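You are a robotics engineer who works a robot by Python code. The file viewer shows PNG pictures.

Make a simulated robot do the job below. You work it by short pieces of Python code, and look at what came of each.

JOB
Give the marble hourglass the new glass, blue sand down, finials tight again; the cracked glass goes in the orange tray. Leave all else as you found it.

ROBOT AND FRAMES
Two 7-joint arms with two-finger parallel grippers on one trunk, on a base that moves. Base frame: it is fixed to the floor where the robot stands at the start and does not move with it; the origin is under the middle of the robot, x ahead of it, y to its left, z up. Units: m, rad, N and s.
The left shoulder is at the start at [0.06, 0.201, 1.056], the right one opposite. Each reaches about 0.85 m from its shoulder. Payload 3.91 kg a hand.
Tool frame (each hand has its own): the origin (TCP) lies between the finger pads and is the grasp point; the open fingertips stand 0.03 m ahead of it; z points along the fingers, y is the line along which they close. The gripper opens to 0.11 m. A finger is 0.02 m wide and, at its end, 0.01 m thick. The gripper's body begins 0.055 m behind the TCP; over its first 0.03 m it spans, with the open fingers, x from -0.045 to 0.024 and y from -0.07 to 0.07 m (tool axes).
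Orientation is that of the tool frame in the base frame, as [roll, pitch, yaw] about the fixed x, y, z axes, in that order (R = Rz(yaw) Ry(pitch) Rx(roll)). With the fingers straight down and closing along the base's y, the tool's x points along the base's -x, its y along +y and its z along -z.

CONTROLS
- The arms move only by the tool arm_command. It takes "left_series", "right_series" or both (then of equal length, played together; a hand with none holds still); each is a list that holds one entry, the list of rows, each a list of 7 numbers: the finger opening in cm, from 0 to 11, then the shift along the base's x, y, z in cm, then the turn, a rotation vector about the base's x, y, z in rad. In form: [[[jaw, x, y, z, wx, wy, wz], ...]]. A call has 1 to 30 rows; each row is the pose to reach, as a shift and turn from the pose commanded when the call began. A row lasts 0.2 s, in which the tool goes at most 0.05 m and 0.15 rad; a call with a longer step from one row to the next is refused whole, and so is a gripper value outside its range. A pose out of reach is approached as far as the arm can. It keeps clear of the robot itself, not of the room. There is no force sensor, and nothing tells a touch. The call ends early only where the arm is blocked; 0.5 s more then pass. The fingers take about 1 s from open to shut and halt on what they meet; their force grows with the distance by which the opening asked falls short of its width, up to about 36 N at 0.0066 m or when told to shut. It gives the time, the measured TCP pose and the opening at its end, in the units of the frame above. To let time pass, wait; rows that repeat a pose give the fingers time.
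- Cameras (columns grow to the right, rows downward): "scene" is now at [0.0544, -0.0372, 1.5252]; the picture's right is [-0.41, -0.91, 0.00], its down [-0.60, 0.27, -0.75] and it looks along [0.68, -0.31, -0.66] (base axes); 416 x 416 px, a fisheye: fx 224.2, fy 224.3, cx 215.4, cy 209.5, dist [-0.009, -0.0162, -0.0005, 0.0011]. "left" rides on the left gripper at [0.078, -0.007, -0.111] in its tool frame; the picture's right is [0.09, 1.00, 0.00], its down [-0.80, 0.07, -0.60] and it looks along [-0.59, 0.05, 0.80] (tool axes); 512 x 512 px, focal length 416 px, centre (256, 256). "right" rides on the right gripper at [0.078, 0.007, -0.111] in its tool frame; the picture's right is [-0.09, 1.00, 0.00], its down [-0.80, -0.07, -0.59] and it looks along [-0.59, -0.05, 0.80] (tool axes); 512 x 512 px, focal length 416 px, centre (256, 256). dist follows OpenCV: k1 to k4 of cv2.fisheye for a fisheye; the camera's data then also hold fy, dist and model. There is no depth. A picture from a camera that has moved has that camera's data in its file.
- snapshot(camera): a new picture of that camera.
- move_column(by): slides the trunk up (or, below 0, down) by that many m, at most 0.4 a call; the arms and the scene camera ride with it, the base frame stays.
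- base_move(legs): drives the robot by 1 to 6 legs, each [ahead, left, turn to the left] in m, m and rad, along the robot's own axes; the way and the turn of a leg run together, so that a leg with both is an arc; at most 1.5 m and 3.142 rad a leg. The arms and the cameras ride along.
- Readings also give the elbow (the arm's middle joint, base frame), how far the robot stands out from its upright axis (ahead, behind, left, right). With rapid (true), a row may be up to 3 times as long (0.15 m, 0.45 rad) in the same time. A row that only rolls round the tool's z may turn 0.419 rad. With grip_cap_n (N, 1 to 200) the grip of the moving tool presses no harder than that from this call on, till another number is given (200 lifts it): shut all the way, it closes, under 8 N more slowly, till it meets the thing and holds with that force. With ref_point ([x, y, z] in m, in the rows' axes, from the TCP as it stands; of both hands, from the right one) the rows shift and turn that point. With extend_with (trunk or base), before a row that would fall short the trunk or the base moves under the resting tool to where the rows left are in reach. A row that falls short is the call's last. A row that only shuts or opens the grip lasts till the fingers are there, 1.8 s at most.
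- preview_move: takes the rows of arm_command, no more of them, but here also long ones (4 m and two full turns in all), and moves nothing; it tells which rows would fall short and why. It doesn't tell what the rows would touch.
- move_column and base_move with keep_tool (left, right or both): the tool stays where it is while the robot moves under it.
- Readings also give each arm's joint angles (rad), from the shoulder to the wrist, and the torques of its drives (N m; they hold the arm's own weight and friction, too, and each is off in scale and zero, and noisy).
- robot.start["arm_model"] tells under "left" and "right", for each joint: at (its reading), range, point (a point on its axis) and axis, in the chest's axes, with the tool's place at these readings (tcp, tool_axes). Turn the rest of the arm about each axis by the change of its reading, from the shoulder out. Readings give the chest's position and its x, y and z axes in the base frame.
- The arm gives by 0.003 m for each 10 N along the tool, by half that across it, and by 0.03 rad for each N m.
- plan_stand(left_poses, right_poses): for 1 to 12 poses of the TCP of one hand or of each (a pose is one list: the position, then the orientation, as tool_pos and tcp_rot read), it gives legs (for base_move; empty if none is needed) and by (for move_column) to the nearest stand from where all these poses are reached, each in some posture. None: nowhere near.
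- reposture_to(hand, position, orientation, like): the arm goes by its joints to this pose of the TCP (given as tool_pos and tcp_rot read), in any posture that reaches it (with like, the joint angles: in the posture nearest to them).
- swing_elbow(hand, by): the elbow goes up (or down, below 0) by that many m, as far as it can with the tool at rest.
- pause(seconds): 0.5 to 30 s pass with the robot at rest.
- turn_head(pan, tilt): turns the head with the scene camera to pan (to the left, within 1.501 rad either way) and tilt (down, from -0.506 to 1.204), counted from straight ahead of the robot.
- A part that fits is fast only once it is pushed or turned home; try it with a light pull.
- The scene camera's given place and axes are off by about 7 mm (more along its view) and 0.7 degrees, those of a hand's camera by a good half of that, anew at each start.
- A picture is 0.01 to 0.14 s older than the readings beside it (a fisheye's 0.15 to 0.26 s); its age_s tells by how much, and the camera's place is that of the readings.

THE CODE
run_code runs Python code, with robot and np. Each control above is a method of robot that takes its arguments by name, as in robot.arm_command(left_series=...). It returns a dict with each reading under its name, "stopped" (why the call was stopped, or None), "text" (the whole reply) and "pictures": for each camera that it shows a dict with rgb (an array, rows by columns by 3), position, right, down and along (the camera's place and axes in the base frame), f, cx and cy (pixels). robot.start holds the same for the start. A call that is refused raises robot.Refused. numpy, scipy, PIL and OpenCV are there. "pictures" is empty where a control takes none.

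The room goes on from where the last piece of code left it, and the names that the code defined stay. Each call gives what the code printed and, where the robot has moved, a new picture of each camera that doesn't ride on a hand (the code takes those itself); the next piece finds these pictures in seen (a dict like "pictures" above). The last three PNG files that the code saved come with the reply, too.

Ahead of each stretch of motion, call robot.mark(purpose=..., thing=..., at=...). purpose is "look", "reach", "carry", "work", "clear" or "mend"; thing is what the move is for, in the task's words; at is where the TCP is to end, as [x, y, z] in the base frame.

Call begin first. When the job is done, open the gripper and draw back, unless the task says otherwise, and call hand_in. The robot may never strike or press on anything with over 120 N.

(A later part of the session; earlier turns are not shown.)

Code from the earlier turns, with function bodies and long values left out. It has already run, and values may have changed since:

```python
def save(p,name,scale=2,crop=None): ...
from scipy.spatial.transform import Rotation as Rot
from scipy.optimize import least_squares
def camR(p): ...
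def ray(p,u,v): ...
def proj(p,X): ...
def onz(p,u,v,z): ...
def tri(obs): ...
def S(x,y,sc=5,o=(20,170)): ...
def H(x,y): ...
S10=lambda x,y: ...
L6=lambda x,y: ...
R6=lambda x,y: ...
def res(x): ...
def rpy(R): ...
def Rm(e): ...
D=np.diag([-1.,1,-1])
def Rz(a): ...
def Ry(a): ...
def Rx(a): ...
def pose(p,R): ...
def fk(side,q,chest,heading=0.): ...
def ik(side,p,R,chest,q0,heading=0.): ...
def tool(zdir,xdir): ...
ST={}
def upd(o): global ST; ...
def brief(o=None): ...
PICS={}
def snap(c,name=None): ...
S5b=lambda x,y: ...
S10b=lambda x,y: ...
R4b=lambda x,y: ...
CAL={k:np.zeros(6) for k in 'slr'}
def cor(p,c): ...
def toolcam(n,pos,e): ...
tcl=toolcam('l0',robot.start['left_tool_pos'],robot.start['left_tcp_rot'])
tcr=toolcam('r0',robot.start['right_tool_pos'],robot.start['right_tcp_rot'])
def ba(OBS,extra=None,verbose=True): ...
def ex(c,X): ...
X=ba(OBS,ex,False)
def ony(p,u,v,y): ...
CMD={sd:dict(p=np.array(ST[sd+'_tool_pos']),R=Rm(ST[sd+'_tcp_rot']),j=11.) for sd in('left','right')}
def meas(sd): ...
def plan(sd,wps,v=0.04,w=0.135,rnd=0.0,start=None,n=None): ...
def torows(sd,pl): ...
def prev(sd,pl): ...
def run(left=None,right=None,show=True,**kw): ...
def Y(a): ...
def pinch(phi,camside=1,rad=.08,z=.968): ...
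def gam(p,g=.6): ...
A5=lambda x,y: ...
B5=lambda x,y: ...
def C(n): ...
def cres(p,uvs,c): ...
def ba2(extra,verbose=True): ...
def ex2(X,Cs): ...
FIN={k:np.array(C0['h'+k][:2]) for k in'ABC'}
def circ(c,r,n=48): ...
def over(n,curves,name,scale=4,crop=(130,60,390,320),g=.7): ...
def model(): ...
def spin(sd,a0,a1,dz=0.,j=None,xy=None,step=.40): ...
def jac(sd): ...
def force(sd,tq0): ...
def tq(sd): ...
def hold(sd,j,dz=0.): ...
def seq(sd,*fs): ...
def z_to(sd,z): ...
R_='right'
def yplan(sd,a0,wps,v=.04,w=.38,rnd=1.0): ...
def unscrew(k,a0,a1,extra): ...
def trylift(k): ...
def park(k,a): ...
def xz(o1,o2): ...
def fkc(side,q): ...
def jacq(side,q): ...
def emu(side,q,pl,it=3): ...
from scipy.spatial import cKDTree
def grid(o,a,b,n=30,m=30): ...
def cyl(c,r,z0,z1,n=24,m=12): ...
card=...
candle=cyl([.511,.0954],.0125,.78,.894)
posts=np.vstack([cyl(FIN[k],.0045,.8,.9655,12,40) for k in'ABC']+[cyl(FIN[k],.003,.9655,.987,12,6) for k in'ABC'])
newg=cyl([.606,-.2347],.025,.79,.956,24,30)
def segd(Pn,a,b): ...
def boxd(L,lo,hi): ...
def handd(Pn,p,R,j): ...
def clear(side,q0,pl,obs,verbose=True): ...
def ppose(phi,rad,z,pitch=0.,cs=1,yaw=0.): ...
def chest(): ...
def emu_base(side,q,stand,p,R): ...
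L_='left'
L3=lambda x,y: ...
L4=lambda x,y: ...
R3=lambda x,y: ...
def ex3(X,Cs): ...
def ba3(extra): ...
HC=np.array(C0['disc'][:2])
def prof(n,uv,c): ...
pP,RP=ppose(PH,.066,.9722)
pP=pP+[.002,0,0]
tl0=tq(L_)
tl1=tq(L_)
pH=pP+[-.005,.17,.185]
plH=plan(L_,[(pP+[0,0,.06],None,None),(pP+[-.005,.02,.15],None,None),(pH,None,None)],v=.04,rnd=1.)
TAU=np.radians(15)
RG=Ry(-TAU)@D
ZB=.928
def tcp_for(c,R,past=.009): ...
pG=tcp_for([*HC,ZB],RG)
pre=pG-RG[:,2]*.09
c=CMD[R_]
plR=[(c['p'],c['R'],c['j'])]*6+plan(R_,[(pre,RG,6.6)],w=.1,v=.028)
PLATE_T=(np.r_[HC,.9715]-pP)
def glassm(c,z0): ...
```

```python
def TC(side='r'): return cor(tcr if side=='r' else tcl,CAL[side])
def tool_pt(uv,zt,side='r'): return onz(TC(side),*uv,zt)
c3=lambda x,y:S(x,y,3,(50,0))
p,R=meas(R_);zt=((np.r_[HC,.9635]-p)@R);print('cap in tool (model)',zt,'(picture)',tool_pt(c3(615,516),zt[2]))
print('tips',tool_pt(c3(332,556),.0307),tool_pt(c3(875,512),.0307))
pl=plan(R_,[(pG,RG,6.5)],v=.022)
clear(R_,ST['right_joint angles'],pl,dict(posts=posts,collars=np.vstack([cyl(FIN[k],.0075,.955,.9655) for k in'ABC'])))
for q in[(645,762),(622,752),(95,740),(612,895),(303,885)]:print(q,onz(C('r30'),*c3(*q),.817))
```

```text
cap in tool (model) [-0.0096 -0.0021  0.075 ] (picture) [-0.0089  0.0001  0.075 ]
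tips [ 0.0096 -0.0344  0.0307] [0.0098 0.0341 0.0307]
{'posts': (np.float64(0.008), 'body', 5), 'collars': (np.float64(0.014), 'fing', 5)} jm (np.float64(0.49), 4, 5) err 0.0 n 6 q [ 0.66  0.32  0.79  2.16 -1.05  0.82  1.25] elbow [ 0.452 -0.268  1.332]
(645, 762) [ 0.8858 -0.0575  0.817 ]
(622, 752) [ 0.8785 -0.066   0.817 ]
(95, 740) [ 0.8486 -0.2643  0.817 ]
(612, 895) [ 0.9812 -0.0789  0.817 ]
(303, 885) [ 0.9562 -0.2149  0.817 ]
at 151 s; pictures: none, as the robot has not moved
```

```python
run(right=pl);tr0=tq(R_)
snap('right','r31');over('r31',glassm(HC,.80),'a.png',3,(50,0,462,330))
run(right=hold(R_,0.),grip_cap_n=12);print(force(R_,tr0))
snap('right','r32');over('r32',glassm(HC,.80),'b.png',3,(50,0,462,330))
```

```text
right p [ 0.6305 -0.0512  0.9479] err mm [-0.2  0.3 -0.4] rot err [-0.006  0.005 -0.005] open 0.0656 q [0.665, 0.33, 0.799, 2.164, -1.07, 0.831, 1.269] tq [-2.18, -9.67, 3.2, -4.52, -0.1, -0.22, -0.04] t 153.0
right p [ 0.6307 -0.0511  0.9476] err mm [-0.   0.4 -0.7] rot err [-0.006  0.001 -0.   ] open 0.0552 q [0.663, 0.328, 0.796, 2.168, -1.075, 0.827, 1.271] tq [-3.01, -9.32, 2.56, -3.91, -0.24, -0.01, 0.03] t 154.4
[-0.5407 -0.3181 -1.106 ]
at 154 s; pictures: scene, a.png, b.png
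```

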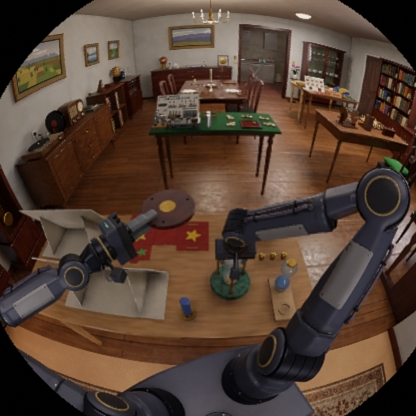

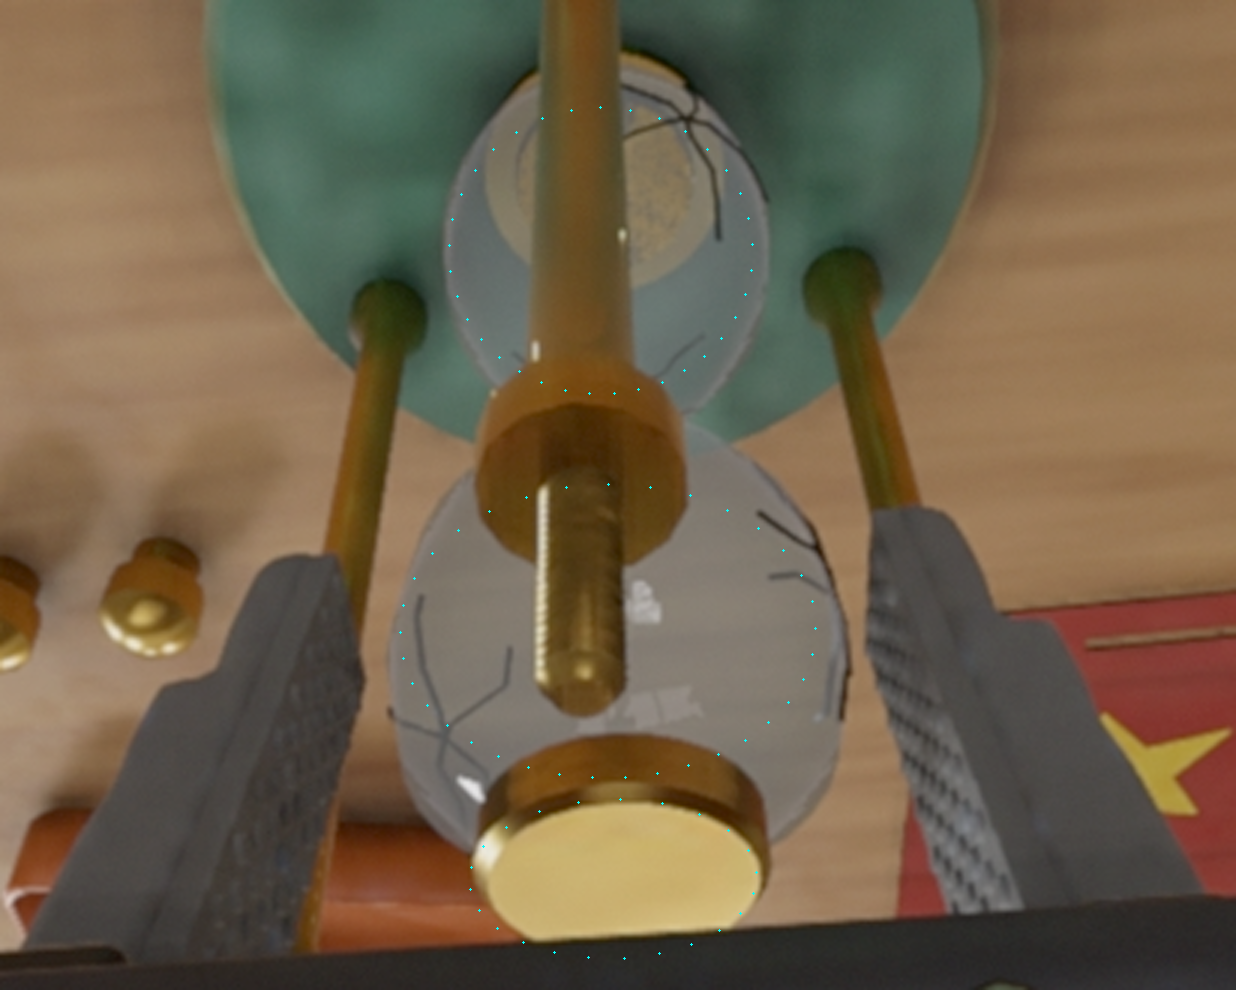

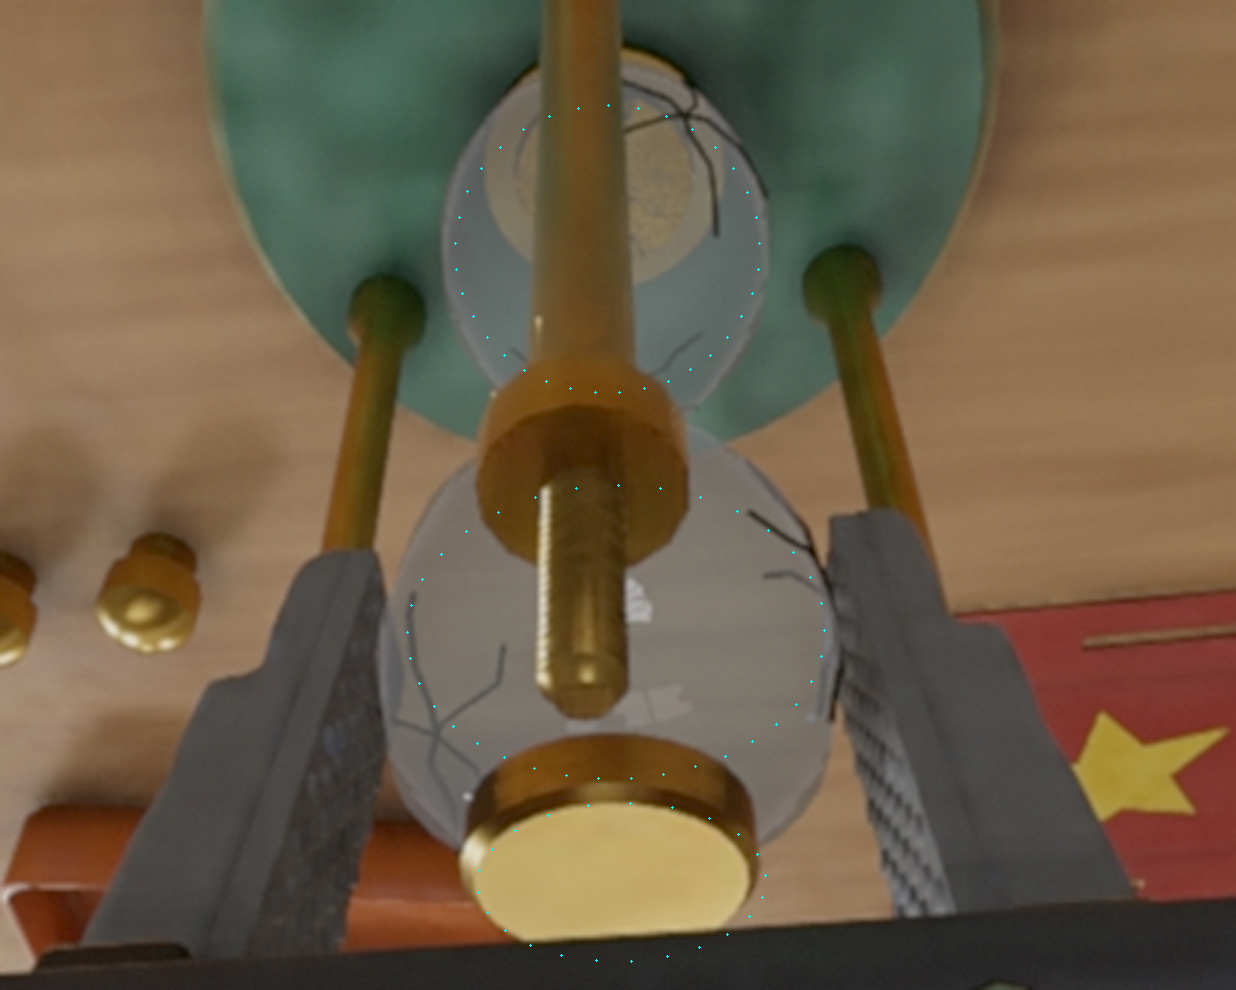

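```python
robot.mark(purpose='carry',thing='cracked glass',at=[.90,-.23,.83])
BETA=np.radians(45);PSI=np.radians(-100)
RT=Rz(PSI)@Ry(BETA)@D
TRC=np.array([.9145,-.171]);dT=np.array([.15,.989])
gT=np.r_[TRC-.046*dT,.8125]
pT1=tcp_for(gT+[-.005,-.003,.115],RT)
plA=plan(R_,[(pG+[0,0,.02],None,None)],v=.008,n=3)+plan(R_,[(pG+[0,0,.13],None,None),(pG+[.02,-.008,.195],None,None)],v=.04,rnd=1,start=dict(p=pG+[0,0,.02],R=RG,j=0))
plB=plan(R_,[([.76,-.15,1.12],Rz(-.6)@D,None),(pT1,RT,None)],w=.13,rnd=2,start=dict(p=plA[-1][0],R=RG,j=0))
GL=(cyl([0,0],.028,-.128,.036,16,12))@RG+ [0,0,.021]   # glass in the tool frame
plate=cyl((pH+PLATE_T)[:2],.07,1.15,1.165,60,2)
clear(R_,ST['right_joint angles'],plA+plB,dict(posts=posts,newg=newg,plate=plate))
tp=cKDTree(np.vstack([posts,newg]));print([round(tp.query(GL@R.T+p)[0].min(),3) for p,R,j in plA+plB])
prev(R_,plA+plB)
run(right=plA);print(force(R_,tr0))
snap('right','r33');over('r33',[],'a.png',2,(0,0,512,512))
```

```text
{'posts': (np.float64(0.013), 'body', 0), 'newg': (np.float64(0.11), 'body', 0), 'plate': (np.float64(0.042), 'body', 5)} jm (np.float64(0.42), 6, 14) err 0.0 n 26 q [ 0.98  1.02  0.76  0.64 -0.12  1.42  1.51] elbow [ 0.568 -0.342  1.134]
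[np.float64(0.021), np.float64(0.021), np.float64(0.021), np.float64(0.021), np.float64(0.021), np.float64(0.021), np.float64(0.016), np.float64(0.011), np.float64(0.012), np.float64(0.006), np.float64(0.004), np.float64(0.001), np.float64(0.015), np.float64(0.031), np.float64(0.045), np.float64(0.058), np.float64(0.07), np.float64(0.083), np.float64(0.098), np.float64(0.114), np.float64(0.132), np.float64(0.152), np.float64(0.172), np.float64(0.193), np.float64(0.215), np.float64(0.225)]
every row is in reach
right p [ 0.6498 -0.0594  1.1408] err mm [-0.9  0.1 -2.5] rot err [-0.006  0.001 -0.001] open 0.0552 q [0.696, 0.003, 0.899, 1.745, -0.527, 1.264, 0.723] tq [-2.18, -7.93, 2.04, -6.84, -0.18, -0.35, 0.03] t 157.3
[ 3.1022 -1.7554  0.396 ]
at 157 s; pictures: scene, a.png
```

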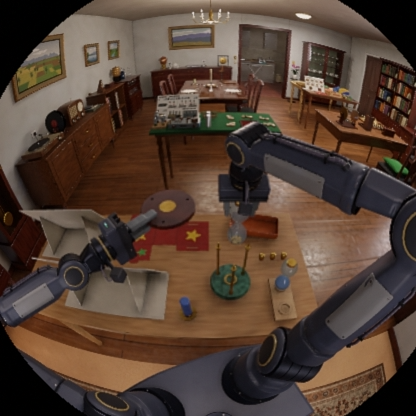

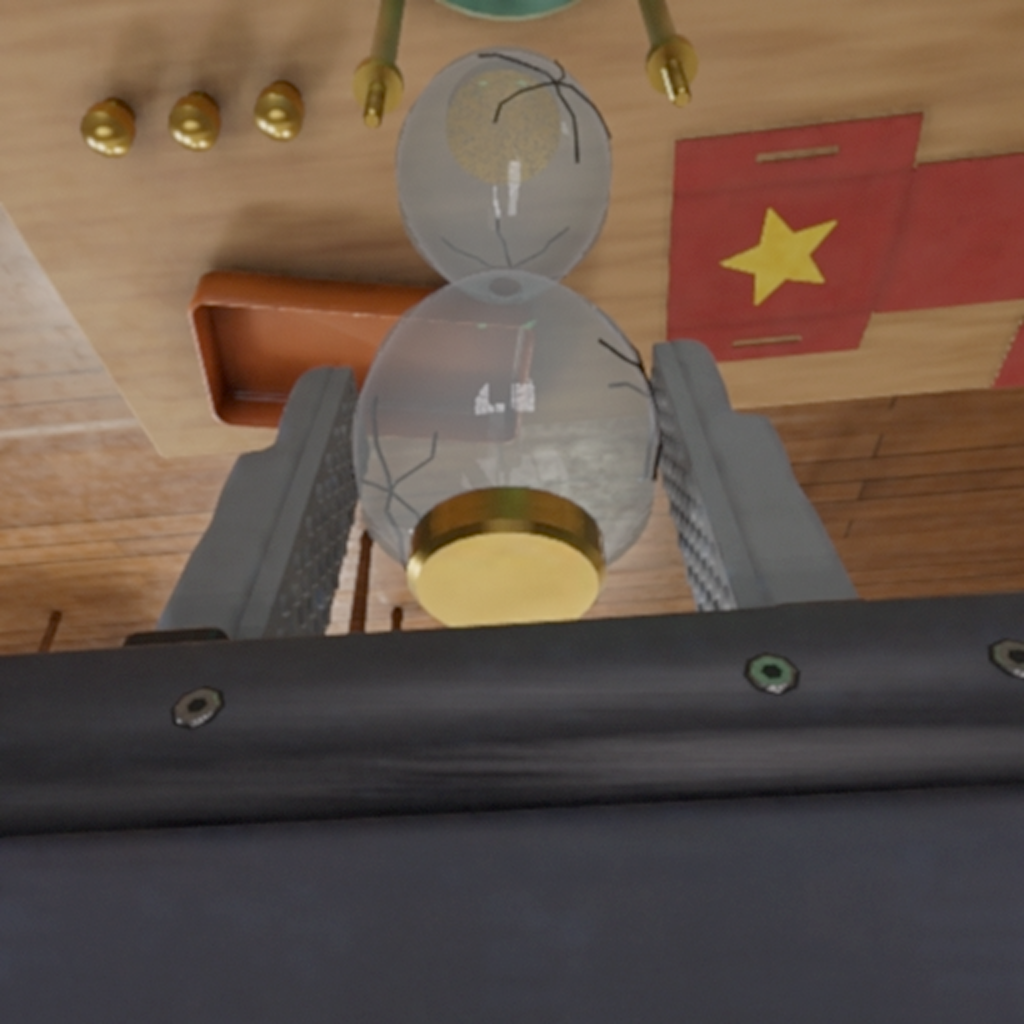

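```python
plB=plan(R_,[([.725,-.075,1.145],Rz(-.25)@Ry(-.2)@D,None),([.81,-.16,1.09],Rz(-.95)@Ry(.2)@D,None),(pT1,RT,None)],w=.135,rnd=1.5)
clear(R_,ST['right_joint angles'],plB,dict(posts=posts,newg=newg,plate=plate))
dd=[float(round(tp.query(GL@R.T+p)[0].min(),3)) for p,R,j in plB];print(dd)
if min(dd)>.011:
    run(right=plB);snap('right','r34');over('r34',[],'a.png',2,(0,0,512,512));save(snap('scene','s3'),'b.png',8,(205,170,325,280))
```

```text
{'posts': (np.float64(0.127), 'fing', 0), 'newg': (np.float64(0.139), 'fore', 16), 'plate': (np.float64(0.057), 'body', 0)} jm (np.float64(0.31), 6, 8) err 0.0 n 17 q [ 0.99  1.02  0.77  0.64 -0.13  1.42  1.51] elbow [ 0.568 -0.343  1.133]
[0.01, 0.018, 0.029, 0.038, 0.045, 0.053, 0.061, 0.072, 0.084, 0.099, 0.115, 0.133, 0.152, 0.172, 0.194, 0.215, 0.225]
at 157 s; pictures: none, as the robot has not moved
```

```python
run(right=plB);snap('right','r34');over('r34',[],'a.png',2,(0,0,512,512));save(snap('scene','s3'),'b.png',8,(205,170,325,280))
```

```text
right p [ 0.8996 -0.2335  0.9423] err mm [-0.4  0.6 -0. ] rot err [ 0.003  0.003 -0.003] open 0.0552 q [1.012, 1.038, 0.841, 0.661, -0.195, 1.412, 1.531] tq [-4.24, -19.9, 3.81, -4.18, 0.9, -0.03, 0.03] t 161.9
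at 162 s; pictures: scene, a.png, b.png
```

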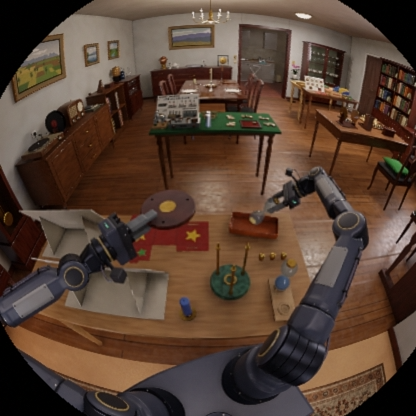

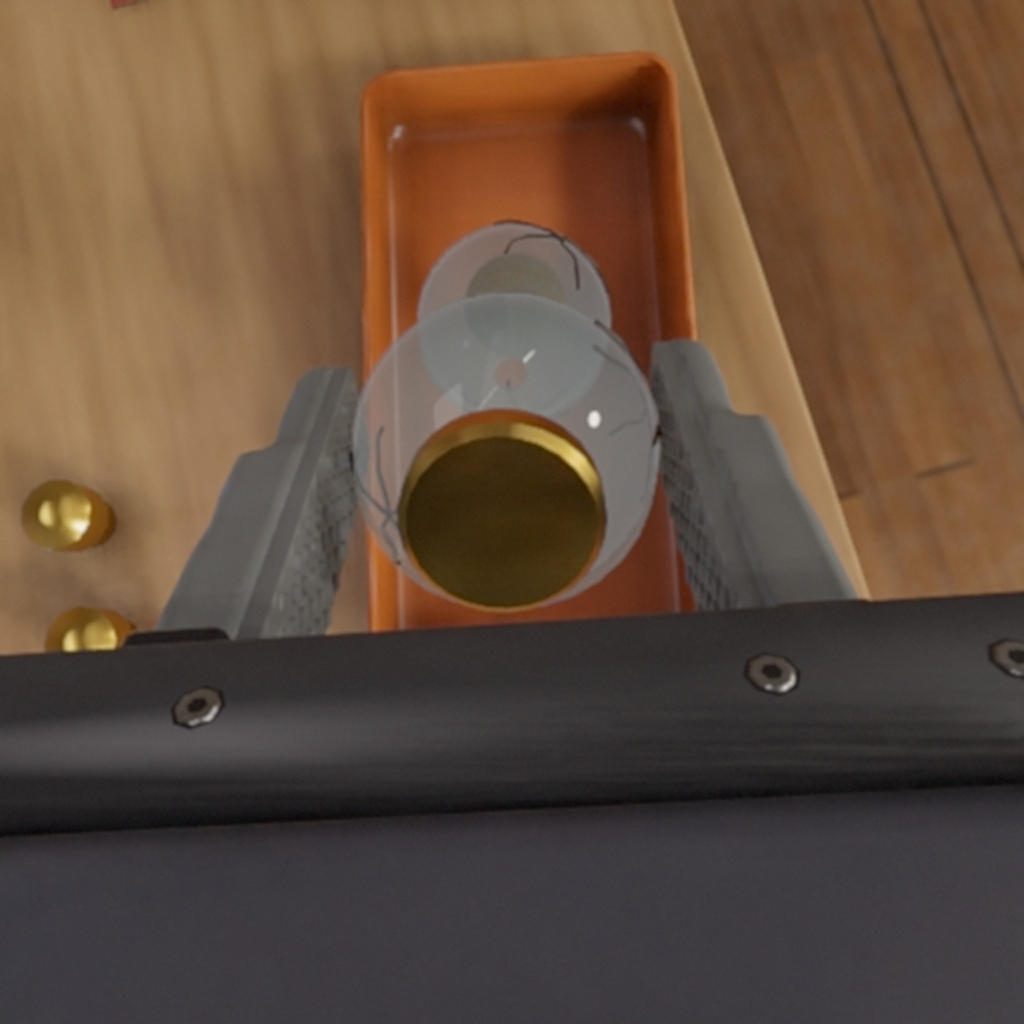

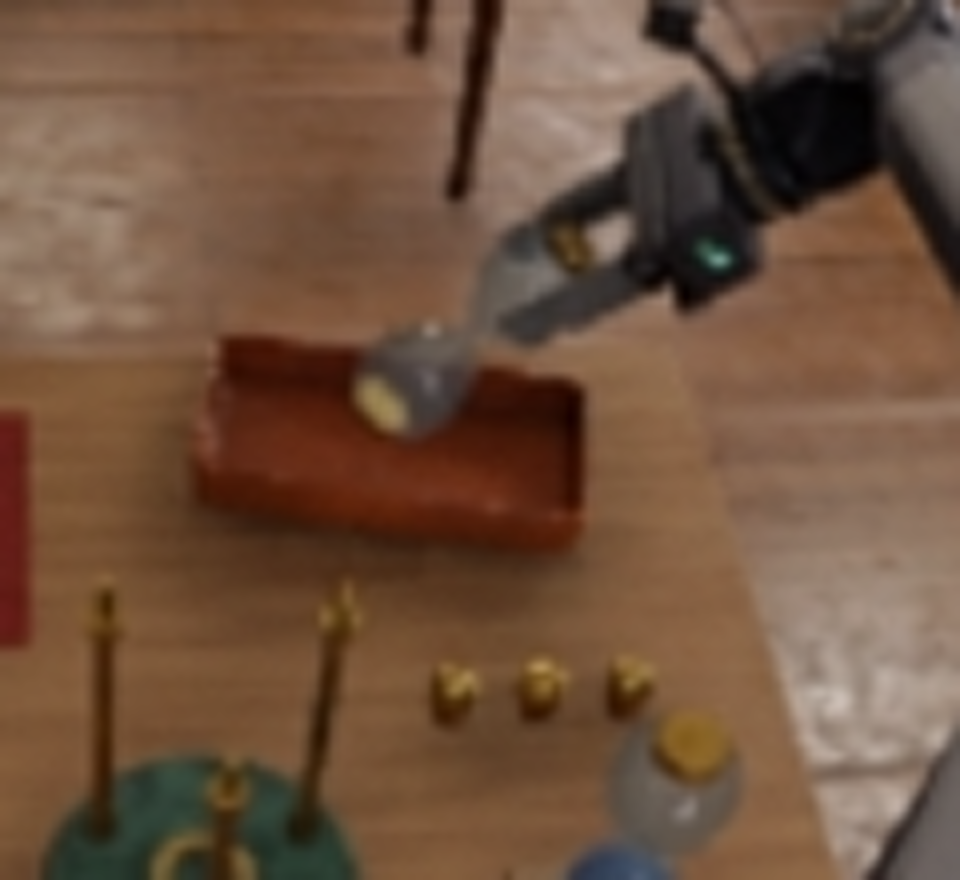

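```python
# outer top rim: sides n(ear), f(ar), l(eft end), r(ight end)
E=[('r34','n',H(361,130)),('r34','n',H(363,330)),('r34','n',H(369,625)),('r34','f',H(679,110)),('r34','f',H(696,335)),('r34','l',H(410,69)),('r34','l',H(630,53)),
   ('r33','r',H(193,330)),('r33','r',H(212,405)),('r33','f',H(250,426)),('r33','n',H(230,304)),('r33','n',H(385,316)),
   ('r30','f',c3(310,886)),('r30','f',c3(590,897)),('r30','l',c3(640,790)),('r30','l',c3(622,880)),('r30','n',c3(450,744)),('r30','n',c3(600,749)),('r30','r',c3(100,760)),
   ('r28','n',H(400,458)),('r28','n',H(600,533)),('r28','f',H(340,613)),('r28','l',H(650,598)),('r26','l',H(20,310)),('r26','n',H(125,195)),('r26','n',H(180,30))]
def f(x):
    d=np.array([np.sin(x[2]),np.cos(x[2])]);n=np.array([d[1],-d[0]]);o=[]
    for im,sd,uv in E:
        q=onz(C(im),*uv,x[5])[:2]-x[:2]
        o.append(dict(n=-q@n-x[3],f=q@n-x[3],l=q@d-x[4],r=-q@d-x[4])[sd])
    return np.array(o)*1000
ft=least_squares(f,[.914,-.171,.15,.05,.105,.817],loss='soft_l1');print(ft.x,ft.fun.round(1))
TR=ft.x
def axis_est(n,uvlow,dist=.092):
    G=np.array([0,0,.021]);t=TC();o,d=ray(t,*uvlow)
    b=(o-G)@d;tt=-b+np.sqrt(b*b-((o-G)@(o-G)-dist**2));a=(o+d*tt-G)/dist;return a,np.degrees(np.arctan2(a[0],a[2]))
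print(axis_est('r33',H(505,168)),axis_est('r34',H(514,316)))
print(proj(TC(),[0,0,.021])*2)
print(np.abs(snap('right')['rgb'].astype(int)-PICS['r34']['rgb']).mean())
```

```text
[ 0.9139 -0.1701  0.1928  0.0535  0.1062  0.8157] [ 0.7  1.3  1.   1.6  1.3  0.3 -0.3  0.3 -0.6 -0.3 -0.7 -0.5 -0.7 -0.4 -0.5 -0.4 -0.9  0.7  0.2 -0.4  1.6 -0.4  0.   1.9 -2.  -0.7]
(array([0.2512, 0.0173, 0.9678]), np.float64(14.55053847075606)) (array([-0.1911,  0.0058,  0.9815]), np.float64(-11.018325452379466))
[[504.8028 426.1105]]
2.182384490966797
at 162 s; pictures: none, as the robot has not moved
```

```python
dT=np.array([np.sin(TR[2]),np.cos(TR[2]),0]);ZF=.785
def gpose(s_,h): return tcp_for(np.r_[TR[:2],ZF+h]+s_*dT,RT)
run(right=plan(R_,[(gpose(.006,.125),RT,None)],v=.022));tr0=tq(R_)
snap('right','r35');over('r35',[],'a.png',2,(0,0,512,512))
```

```text
right p [ 0.9116 -0.1784  0.9234] err mm [-0.9  0.4 -1.4] rot err [ 0.003  0.005 -0.001] open 0.0552 q [0.941, 1.061, 0.815, 0.728, -0.199, 1.292, 1.583] tq [-4.42, -20.47, 4.4, -4.26, 0.94, 0.03, -0.04] t 163.1
at 163 s; pictures: scene, a.png
```

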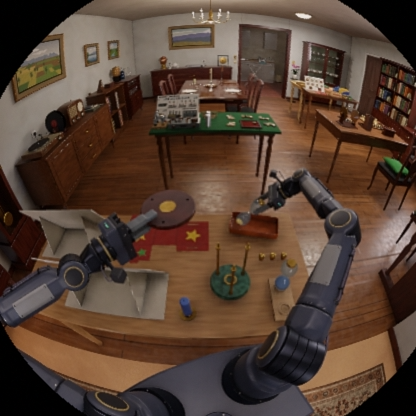

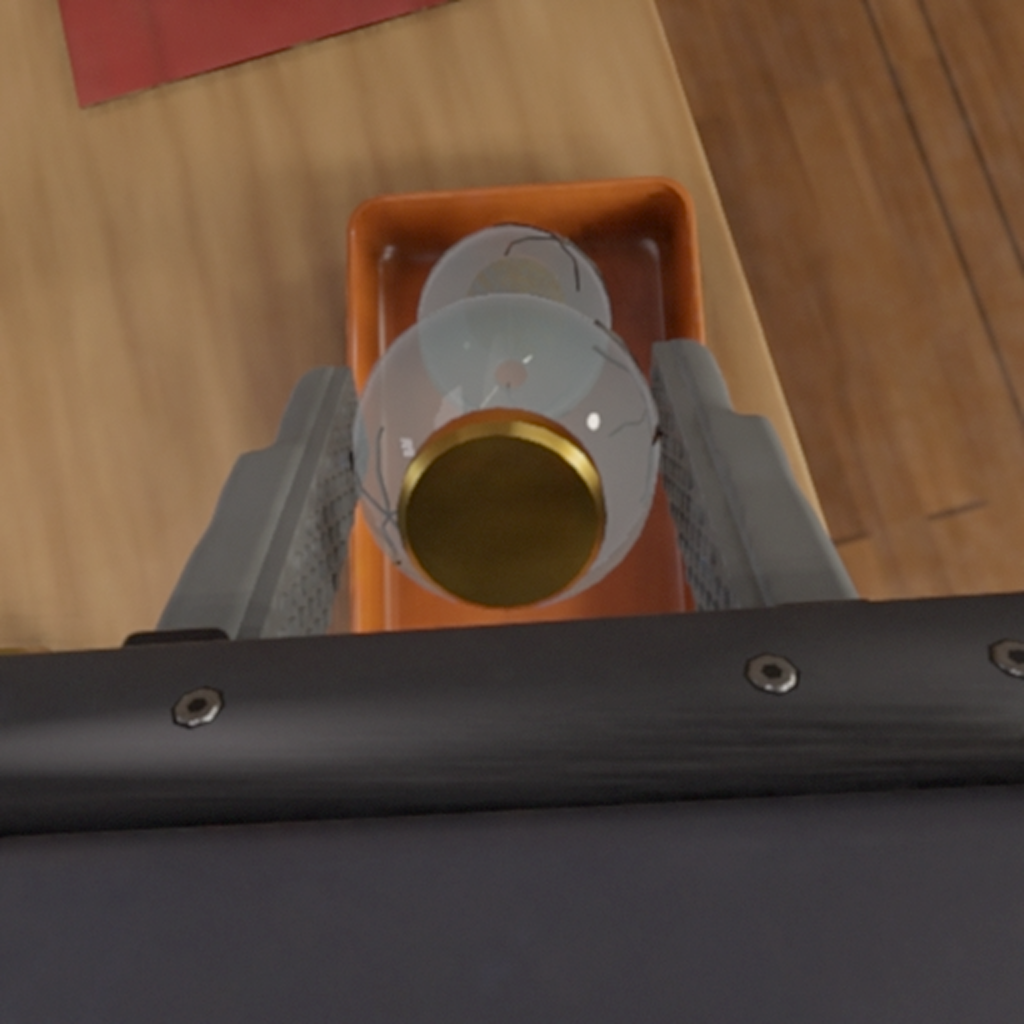

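```python
nT=np.array([dT[1],-dT[0],0]);p,R=meas(R_);G=p+R[:,2]*.021
a,b=onz(C('r35'),*H(349,330),.816),onz(C('r35'),*H(705,330),.816);off=((a+b)/2-G)@nT;print('tray mid from glass',off,(b-a)@nT)
off=float(np.clip(off,-.003,.003))
arc=[(.005,.119),(.001,.112),(-.008,.106),(-.017,.100),(-.025,.093),(-.032,.086),(-.038,.077),(-.042,.068),(-.045,.062)]
run(right=[(gpose(*x)+nT*off,RT,0.) for x in arc]);print(force(R_,tr0))
snap('right','r36');over('r36',[],'a.png',2,(0,0,512,512))
```

```text
tray mid from glass 0.0021971676398519764 0.10918572276149562
right p [ 0.9029 -0.2294  0.8626] err mm [-2.  -0.1  0.8] rot err [0.002 0.004 0.001] open 0.0552 q [1.004, 1.173, 0.791, 0.628, -0.194, 1.33, 1.44] tq [-3.96, -20.12, 3.63, -3.14, 0.79, 0.02, 0.0] t 165.3
[-0.6839  0.5848 -1.4443]
at 165 s; pictures: scene, a.png
```

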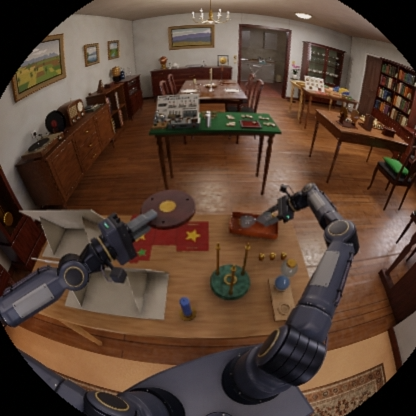

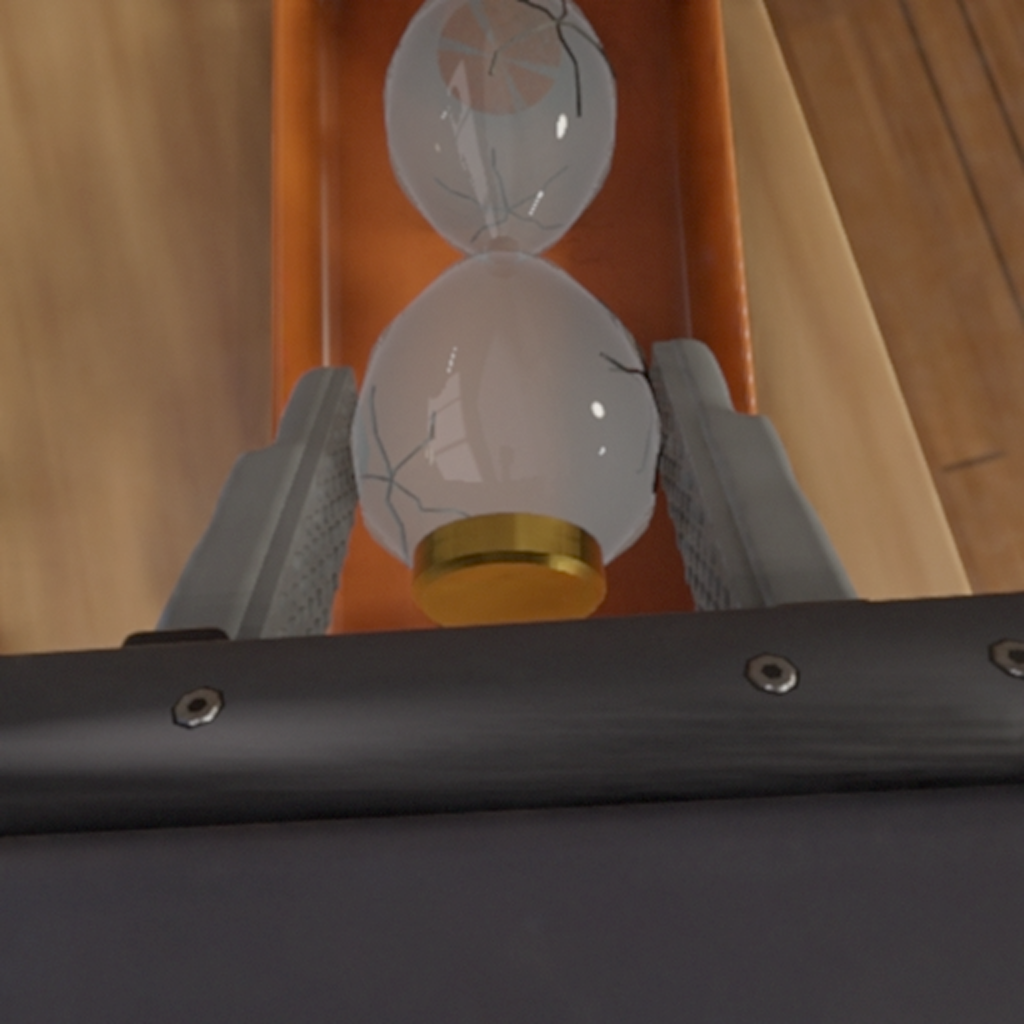

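```python
tr0=tq(R_)
run(right=[(gpose(*x)+nT*off,RT,0.) for x in[(-.047,.055),(-.049,.046),(-.0505,.038),(-.051,.032),(-.051,.0285)]]);print(force(R_,tr0))
snap('right','r37');over('r37',[],'a.png',2,(0,0,512,512))
```

```text
right p [ 0.9029 -0.2333  0.8279] err mm [-0.8  1.9 -0.4] rot err [ 0.002  0.004 -0.001] open 0.0552 q [1.002, 1.241, 0.773, 0.574, -0.195, 1.325, 1.391] tq [-3.91, -20.11, 3.43, -3.01, 0.77, 0.05, 0.0] t 166.9
[-0.2552  0.088  -0.137 ]
at 167 s; pictures: scene, a.png
```

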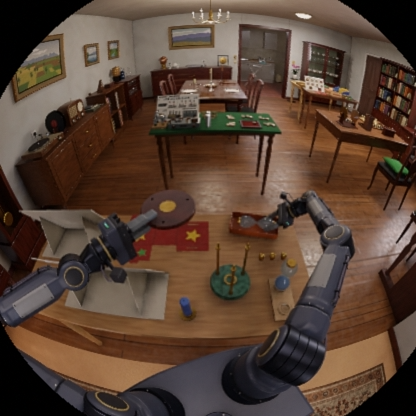

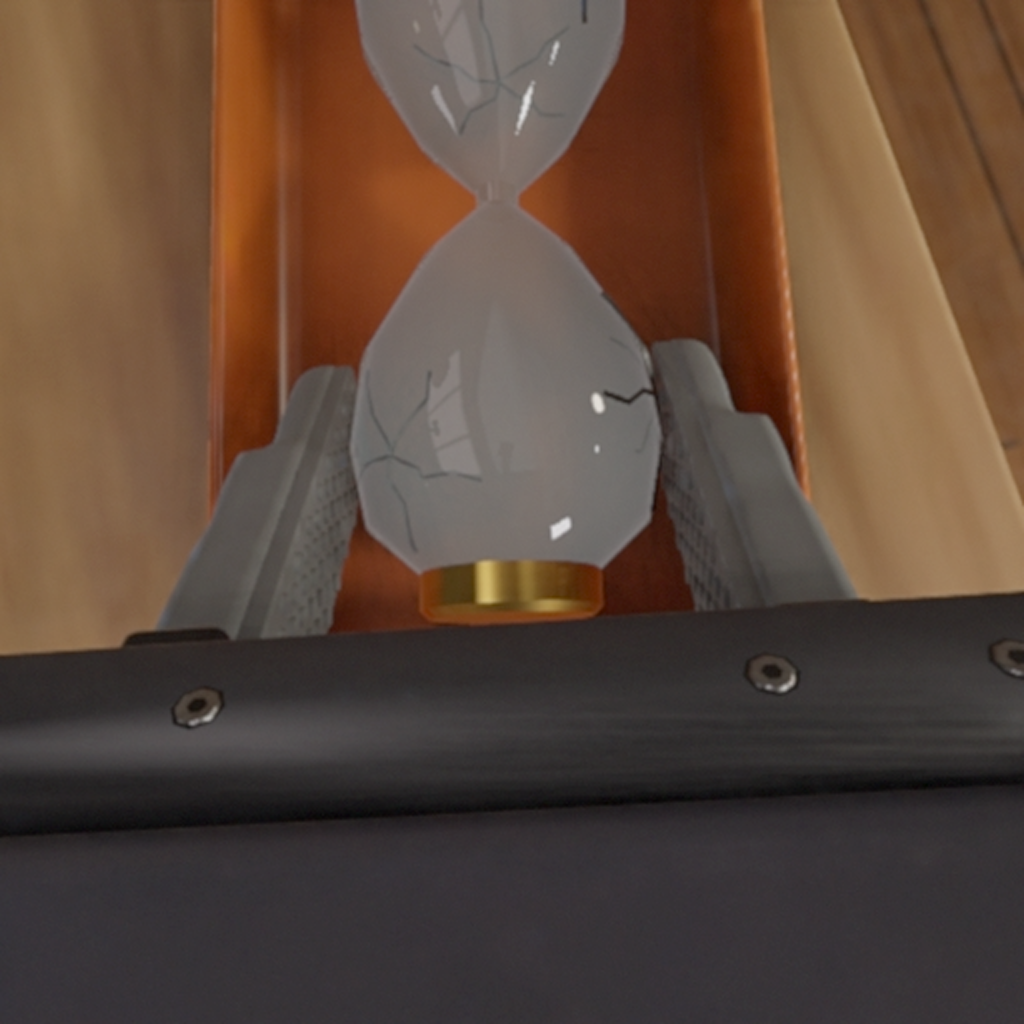

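```python
run(right=hold(R_,0.,-.0015));print(force(R_,tr0))
robot.mark(purpose='clear',thing='cracked glass',at=[.89,-.26,.90])
run(right=hold(R_,6.2),show=False)
c=CMD[R_]
run(right=plan(R_,[(c['p']-RT[:,2]*.03+[0,0,.012],None,None),(c['p']-RT[:,2]*.045+[-.005,0,.05],None,6.6)],v=.025,rnd=1))
snap('right','r38');over('r38',[],'a.png',2,(0,0,512,512))
NG=np.array([.6055,-.235]);YG=np.radians(60);RN=Y(YG)
pN=tcp_for([*NG,.9195],RN,.010)
pl=plan(R_,[([.80,-.26,1.0],Rz(-.9)@Ry(.35)@D,None),([.69,-.245,1.04],Y(.2),None),(pN+[0,0,.085],RN,6.8)],w=.145,rnd=2)
clear(R_,ST['right_joint angles'],pl,dict(posts=posts,newg=newg,plate=plate));prev(R_,pl)
```

```text
right p [ 0.902  -0.2347  0.826 ] err mm [-1.7  0.5 -0.8] rot err [ 0.004  0.004 -0.002] open 0.0552 q [1.004, 1.243, 0.773, 0.574, -0.195, 1.323, 1.389] tq [-4.33, -20.06, 3.42, -3.8, 0.78, 0.09, -0.04] t 167.3
[ 0.0792 -0.3244  0.1043]
right p [ 0.8923 -0.266   0.9088] err mm [-0.9  0.5  0.1] rot err [ 0.003  0.003 -0.   ] open 0.069 q [1.052, 1.094, 0.824, 0.609, -0.195, 1.438, 1.449] tq [-3.8, -20.04, 3.35, -3.48, 0.68, 0.1, 0.04] t 170.4
{'posts': (np.float64(0.099), 'fing', 16), 'newg': (np.float64(0.039), 'fing', 21), 'plate': (np.float64(0.215), 'body', 18)} jm (np.float64(0.34), 6, 5) err 0.0 n 22 q [ 1.67 -0.17  1.04  1.97 -0.15  1.04 -1.17] elbow [ 0.338 -0.202  1.386]
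every row is in reach
at 170 s; pictures: scene, a.png
```

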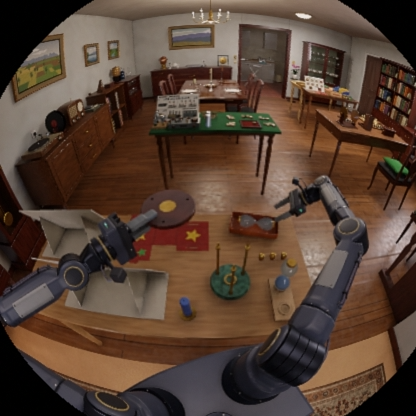

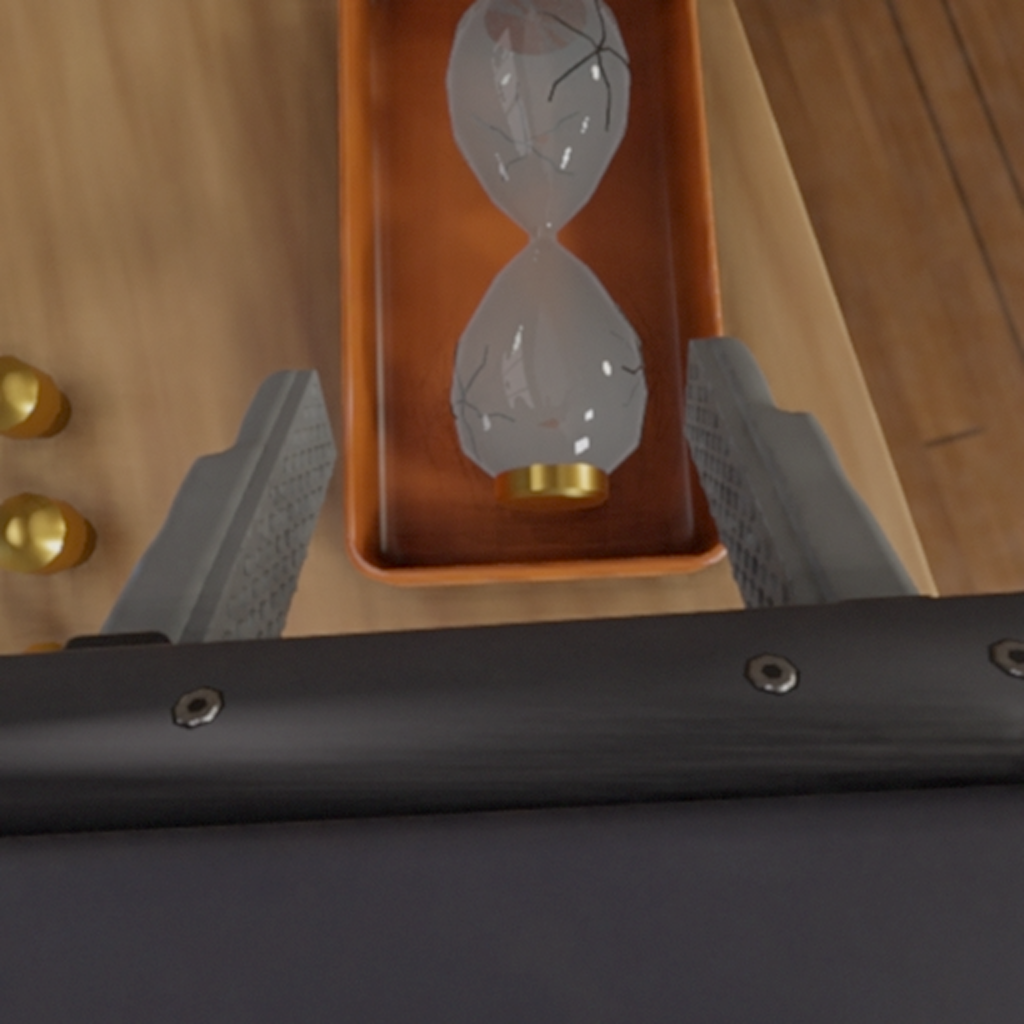

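```python
robot.mark(purpose='reach',thing='new glass',at=list(pN))
run(right=pl)
def glassm(c,z0): return [circ([*c,z0+.1635],.0155,24),circ([*c,z0+.128],.0276,36),circ([*c,z0+.036],.0276,36)]
snap('right','r39');over('r39',glassm(NG,.7915),'a.png',3,(50,0,462,330))
```

```text
right p [ 0.6046 -0.2345  1.023 ] err mm [-0.9  0.5 -1.5] rot err [-0.002  0.009 -0.002] open 0.0677 q [1.705, -0.157, 1.084, 1.974, -0.166, 1.037, -1.155] tq [-1.03, -4.82, 0.97, -5.6, -0.05, -0.1, 0.0] t 176.2
at 176 s; pictures: scene, a.png
```

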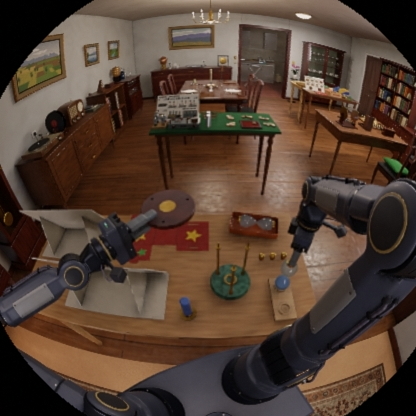

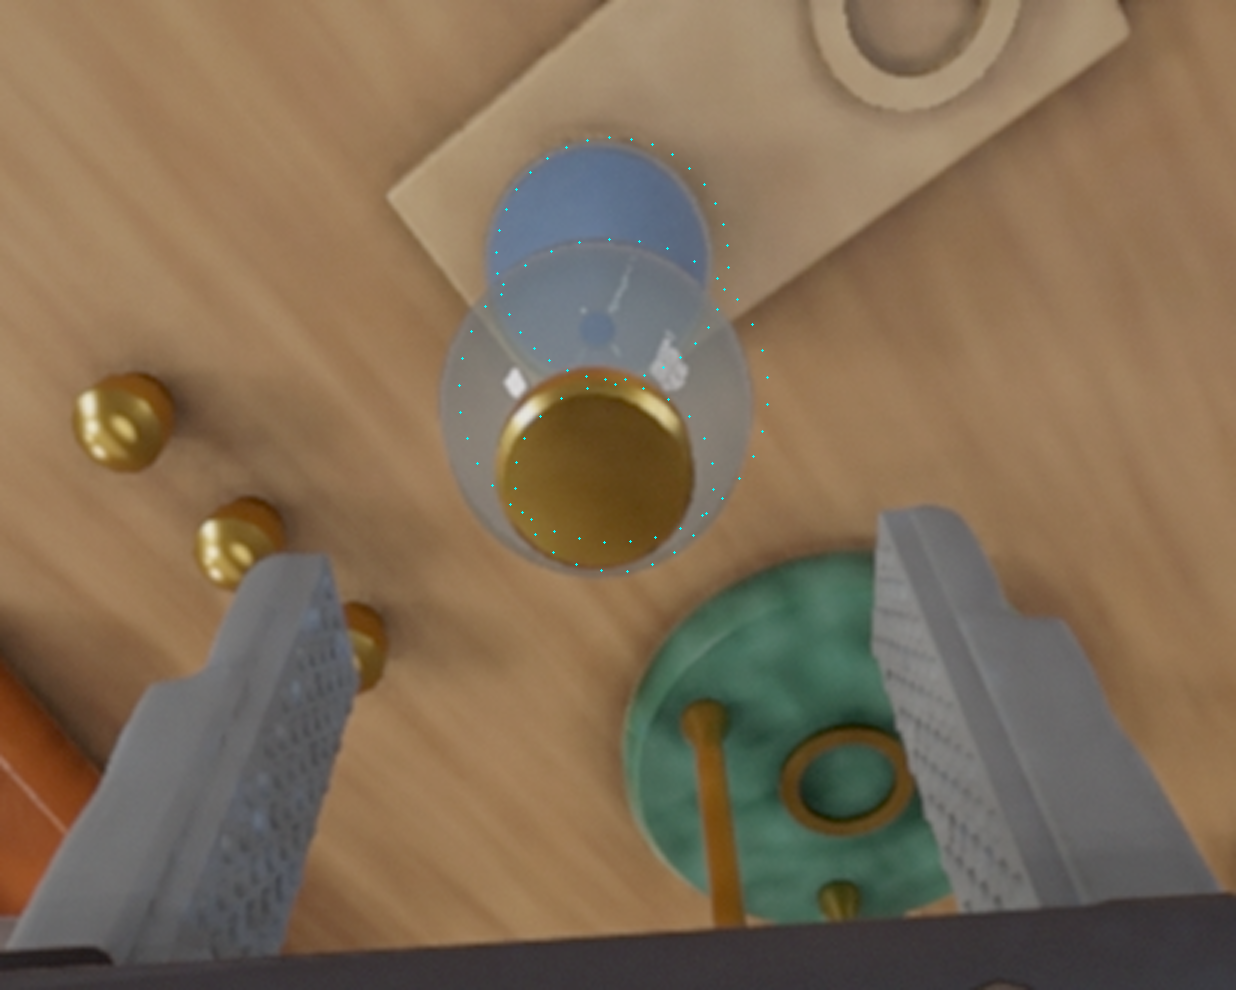

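```python
zt=1.0238
print('cap',tool_pt(c3(595,481),zt-.955),'upper',tool_pt(c3(596,405),zt-.9195),'lower',tool_pt(c3(598,257),zt-.8275))
cmdR=CMD[R_]
for n,uv,z in[('ring',c3(848,780),.806),('postB',c3(705,720),.806),('rk_fr',c3(388,195),.7905),('finC',c3(120,425),.806)]:
    q=tool_pt(uv,zt-z);print(n,cmdR['p']+cmdR['R']@q,onz(C('r39'),*uv,z))
print(X['pB'],X['rk_fr'],HC)
```

```text
cap [ 0.0001 -0.0023  0.0688] upper [-0.0011 -0.0026  0.1043] lower [ 0.0003 -0.0032  0.1963]
ring [ 0.6396 -0.0492  0.8067] [ 0.6382 -0.051   0.806 ]
postB [ 0.6656 -0.0969  0.8067] [ 0.6643 -0.0987  0.806 ]
rk_fr [ 0.6495 -0.2726  0.7912] [ 0.6484 -0.2745  0.7905]
finC [ 0.7444 -0.2714  0.8067] [ 0.7433 -0.2732  0.806 ]
[ 0.6627 -0.0977  0.8061] [ 0.6463 -0.274   0.7912] [ 0.6362 -0.0515]
at 176 s; pictures: none, as the robot has not moved
```

```python
CMD[R_]['R']=Rot.from_rotvec([0,.004,0]).as_matrix()@CMD[R_]['R'];CMD[R_]['p']=CMD[R_]['p']+[-.0009,.0005,-.0006]
NG=np.array([.6064,-.2357]);pN=tcp_for([*NG,.9195],RN,.010)
run(right=plan(R_,[(pN+[0,0,.05],RN,6.6),(pN,RN,6.4)],v=.022));tr0=tq(R_)
snap('right','r40');over('r40',glassm(NG,.7915),'a.png',3,(50,0,462,330))
```

```text
right p [ 0.6069 -0.236   0.9384] err mm [ 0.5 -0.3 -1.1] rot err [-0.004  0.001 -0.003] open 0.065 q [1.655, 0.232, 1.187, 2.089, -0.686, 0.895, -0.691] tq [-1.39, -8.7, 2.5, -4.39, 0.0, -0.02, -0.01] t 178.3
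at 178 s; pictures: scene, a.png
```

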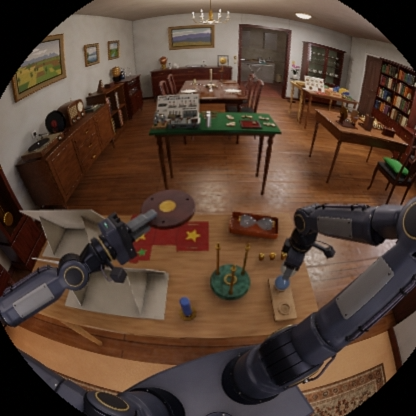

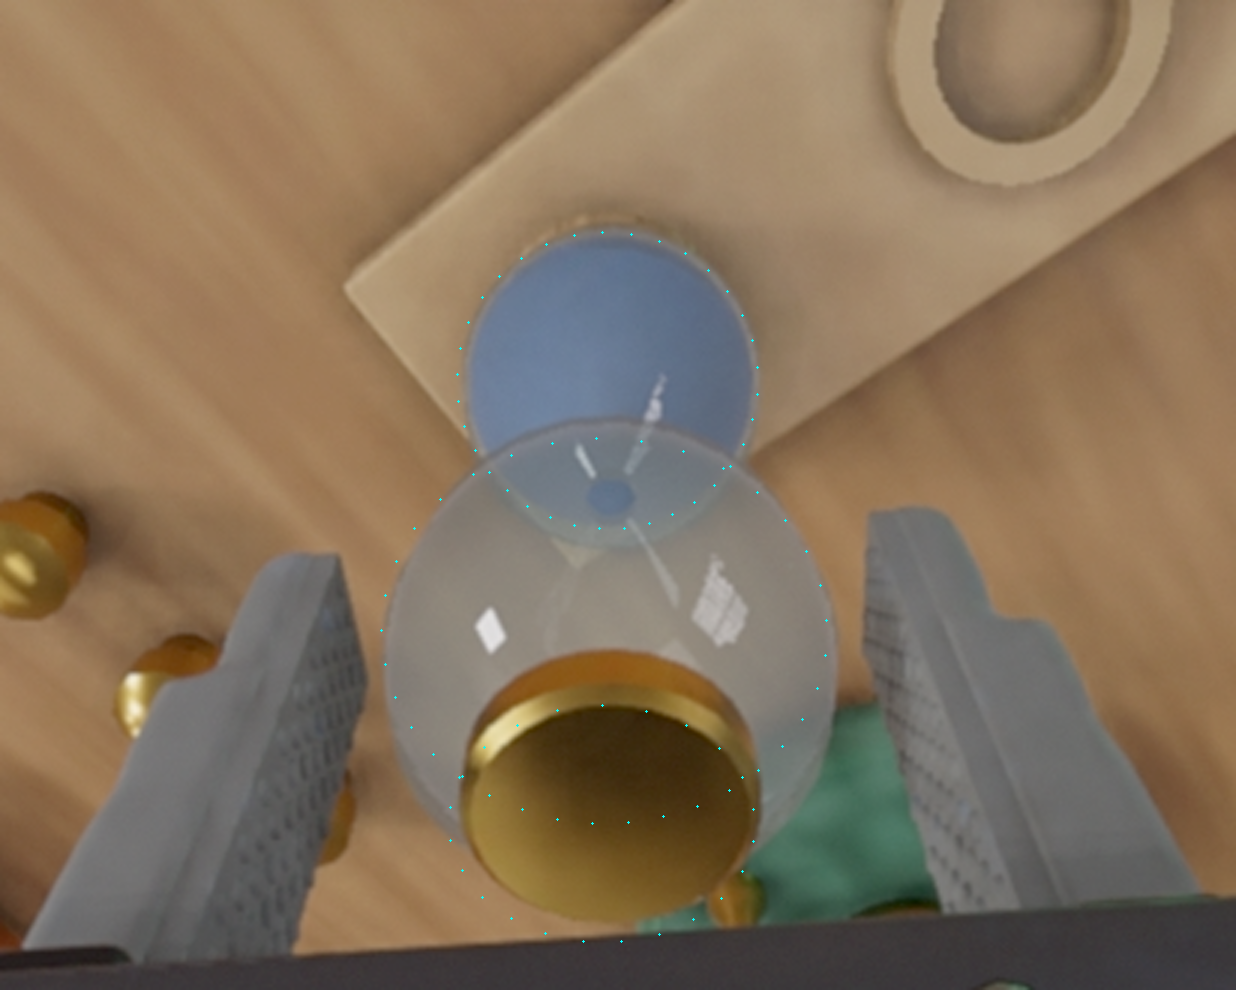

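```python
run(right=hold(R_,0.),grip_cap_n=12)
snap('right','r41')
SEAT=np.array([.6362,-.0507])
robot.mark(purpose='carry',thing='new glass',at=[*SEAT,.948])
pl=[(pN+[0,0,z],RN,0.) for z in(.004,.012)]+plan(R_,[(pN+[0,0,.06],None,None),(pN+[.008,.05,.205],None,None),(np.r_[SEAT+[-.005,-.03],pN[2]+.215],None,None),(np.r_[SEAT,pN[2]+.195],None,None),(np.r_[SEAT,pN[2]+.16],None,None)],v=.035,rnd=.7,start=dict(p=pN+[0,0,.012],R=RN,j=0))
GL=np.vstack([circ([0,0,z],r_,20) for z,r_ in[(-.128,.0155),(-.118,.019),(-.11,.0255),(-.10,.0275),(-.09,.0275),(-.08,.025),(-.06,.014),(-.03,.016),(-.012,.025),(0,.0276),(.018,.0255),(.036,.0155)]])@RN+[0,0,.02]
tp=cKDTree(posts);print([float(round(tp.query(GL@R.T+p)[0].min(),3)) for p,R,j in pl])
res,m,_=clear(R_,ST['right_joint angles'],pl,dict(posts=posts,plate=plate))
if min(tp.query(GL@R.T+p)[0].min() for p,R,j in pl)>.012 and res['plate'][0]>.015:
    run(right=pl);snap('right','r42');over('r42',[circ([*HC,.806],.0165),circ([*HC,.806],.0215)],'a.png',3,(50,0,462,330))
over('r41',[],'b.png',3,(50,0,462,330))
```

```text
right p [ 0.6072 -0.2356  0.9396] err mm [0.8 0.1 0.1] rot err [-0.007  0.001 -0.005] open 0.0551 q [1.649, 0.23, 1.183, 2.089, -0.688, 0.895, -0.684] tq [-1.52, -8.38, 2.6, -4.82, -0.06, 0.01, 0.02] t 179.5
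[0.117, 0.117, 0.117, 0.115, 0.105, 0.094, 0.085, 0.076, 0.059, 0.035, 0.023, 0.026, 0.024, 0.022]
{'posts': (np.float64(0.09), 'fing', 13), 'plate': (np.float64(0.034), 'body', 13)} jm (np.float64(0.34), 1, 3) err 0.0 n 14 q [ 1.91 -0.56  1.54  1.69  0.24  1.33 -0.99] elbow [ 0.334 -0.068  1.379]
right p [ 0.6371 -0.0505  1.0988] err mm [ 0.9  0.2 -0.7] rot err [-0.     0.002 -0.002] open 0.0551 q [1.911, -0.457, 1.642, 1.712, 0.126, 1.295, -0.878] tq [-2.41, 1.95, -0.98, -6.74, 0.08, -0.09, -0.05] t 182.7
at 183 s; pictures: scene, a.png, b.png
```

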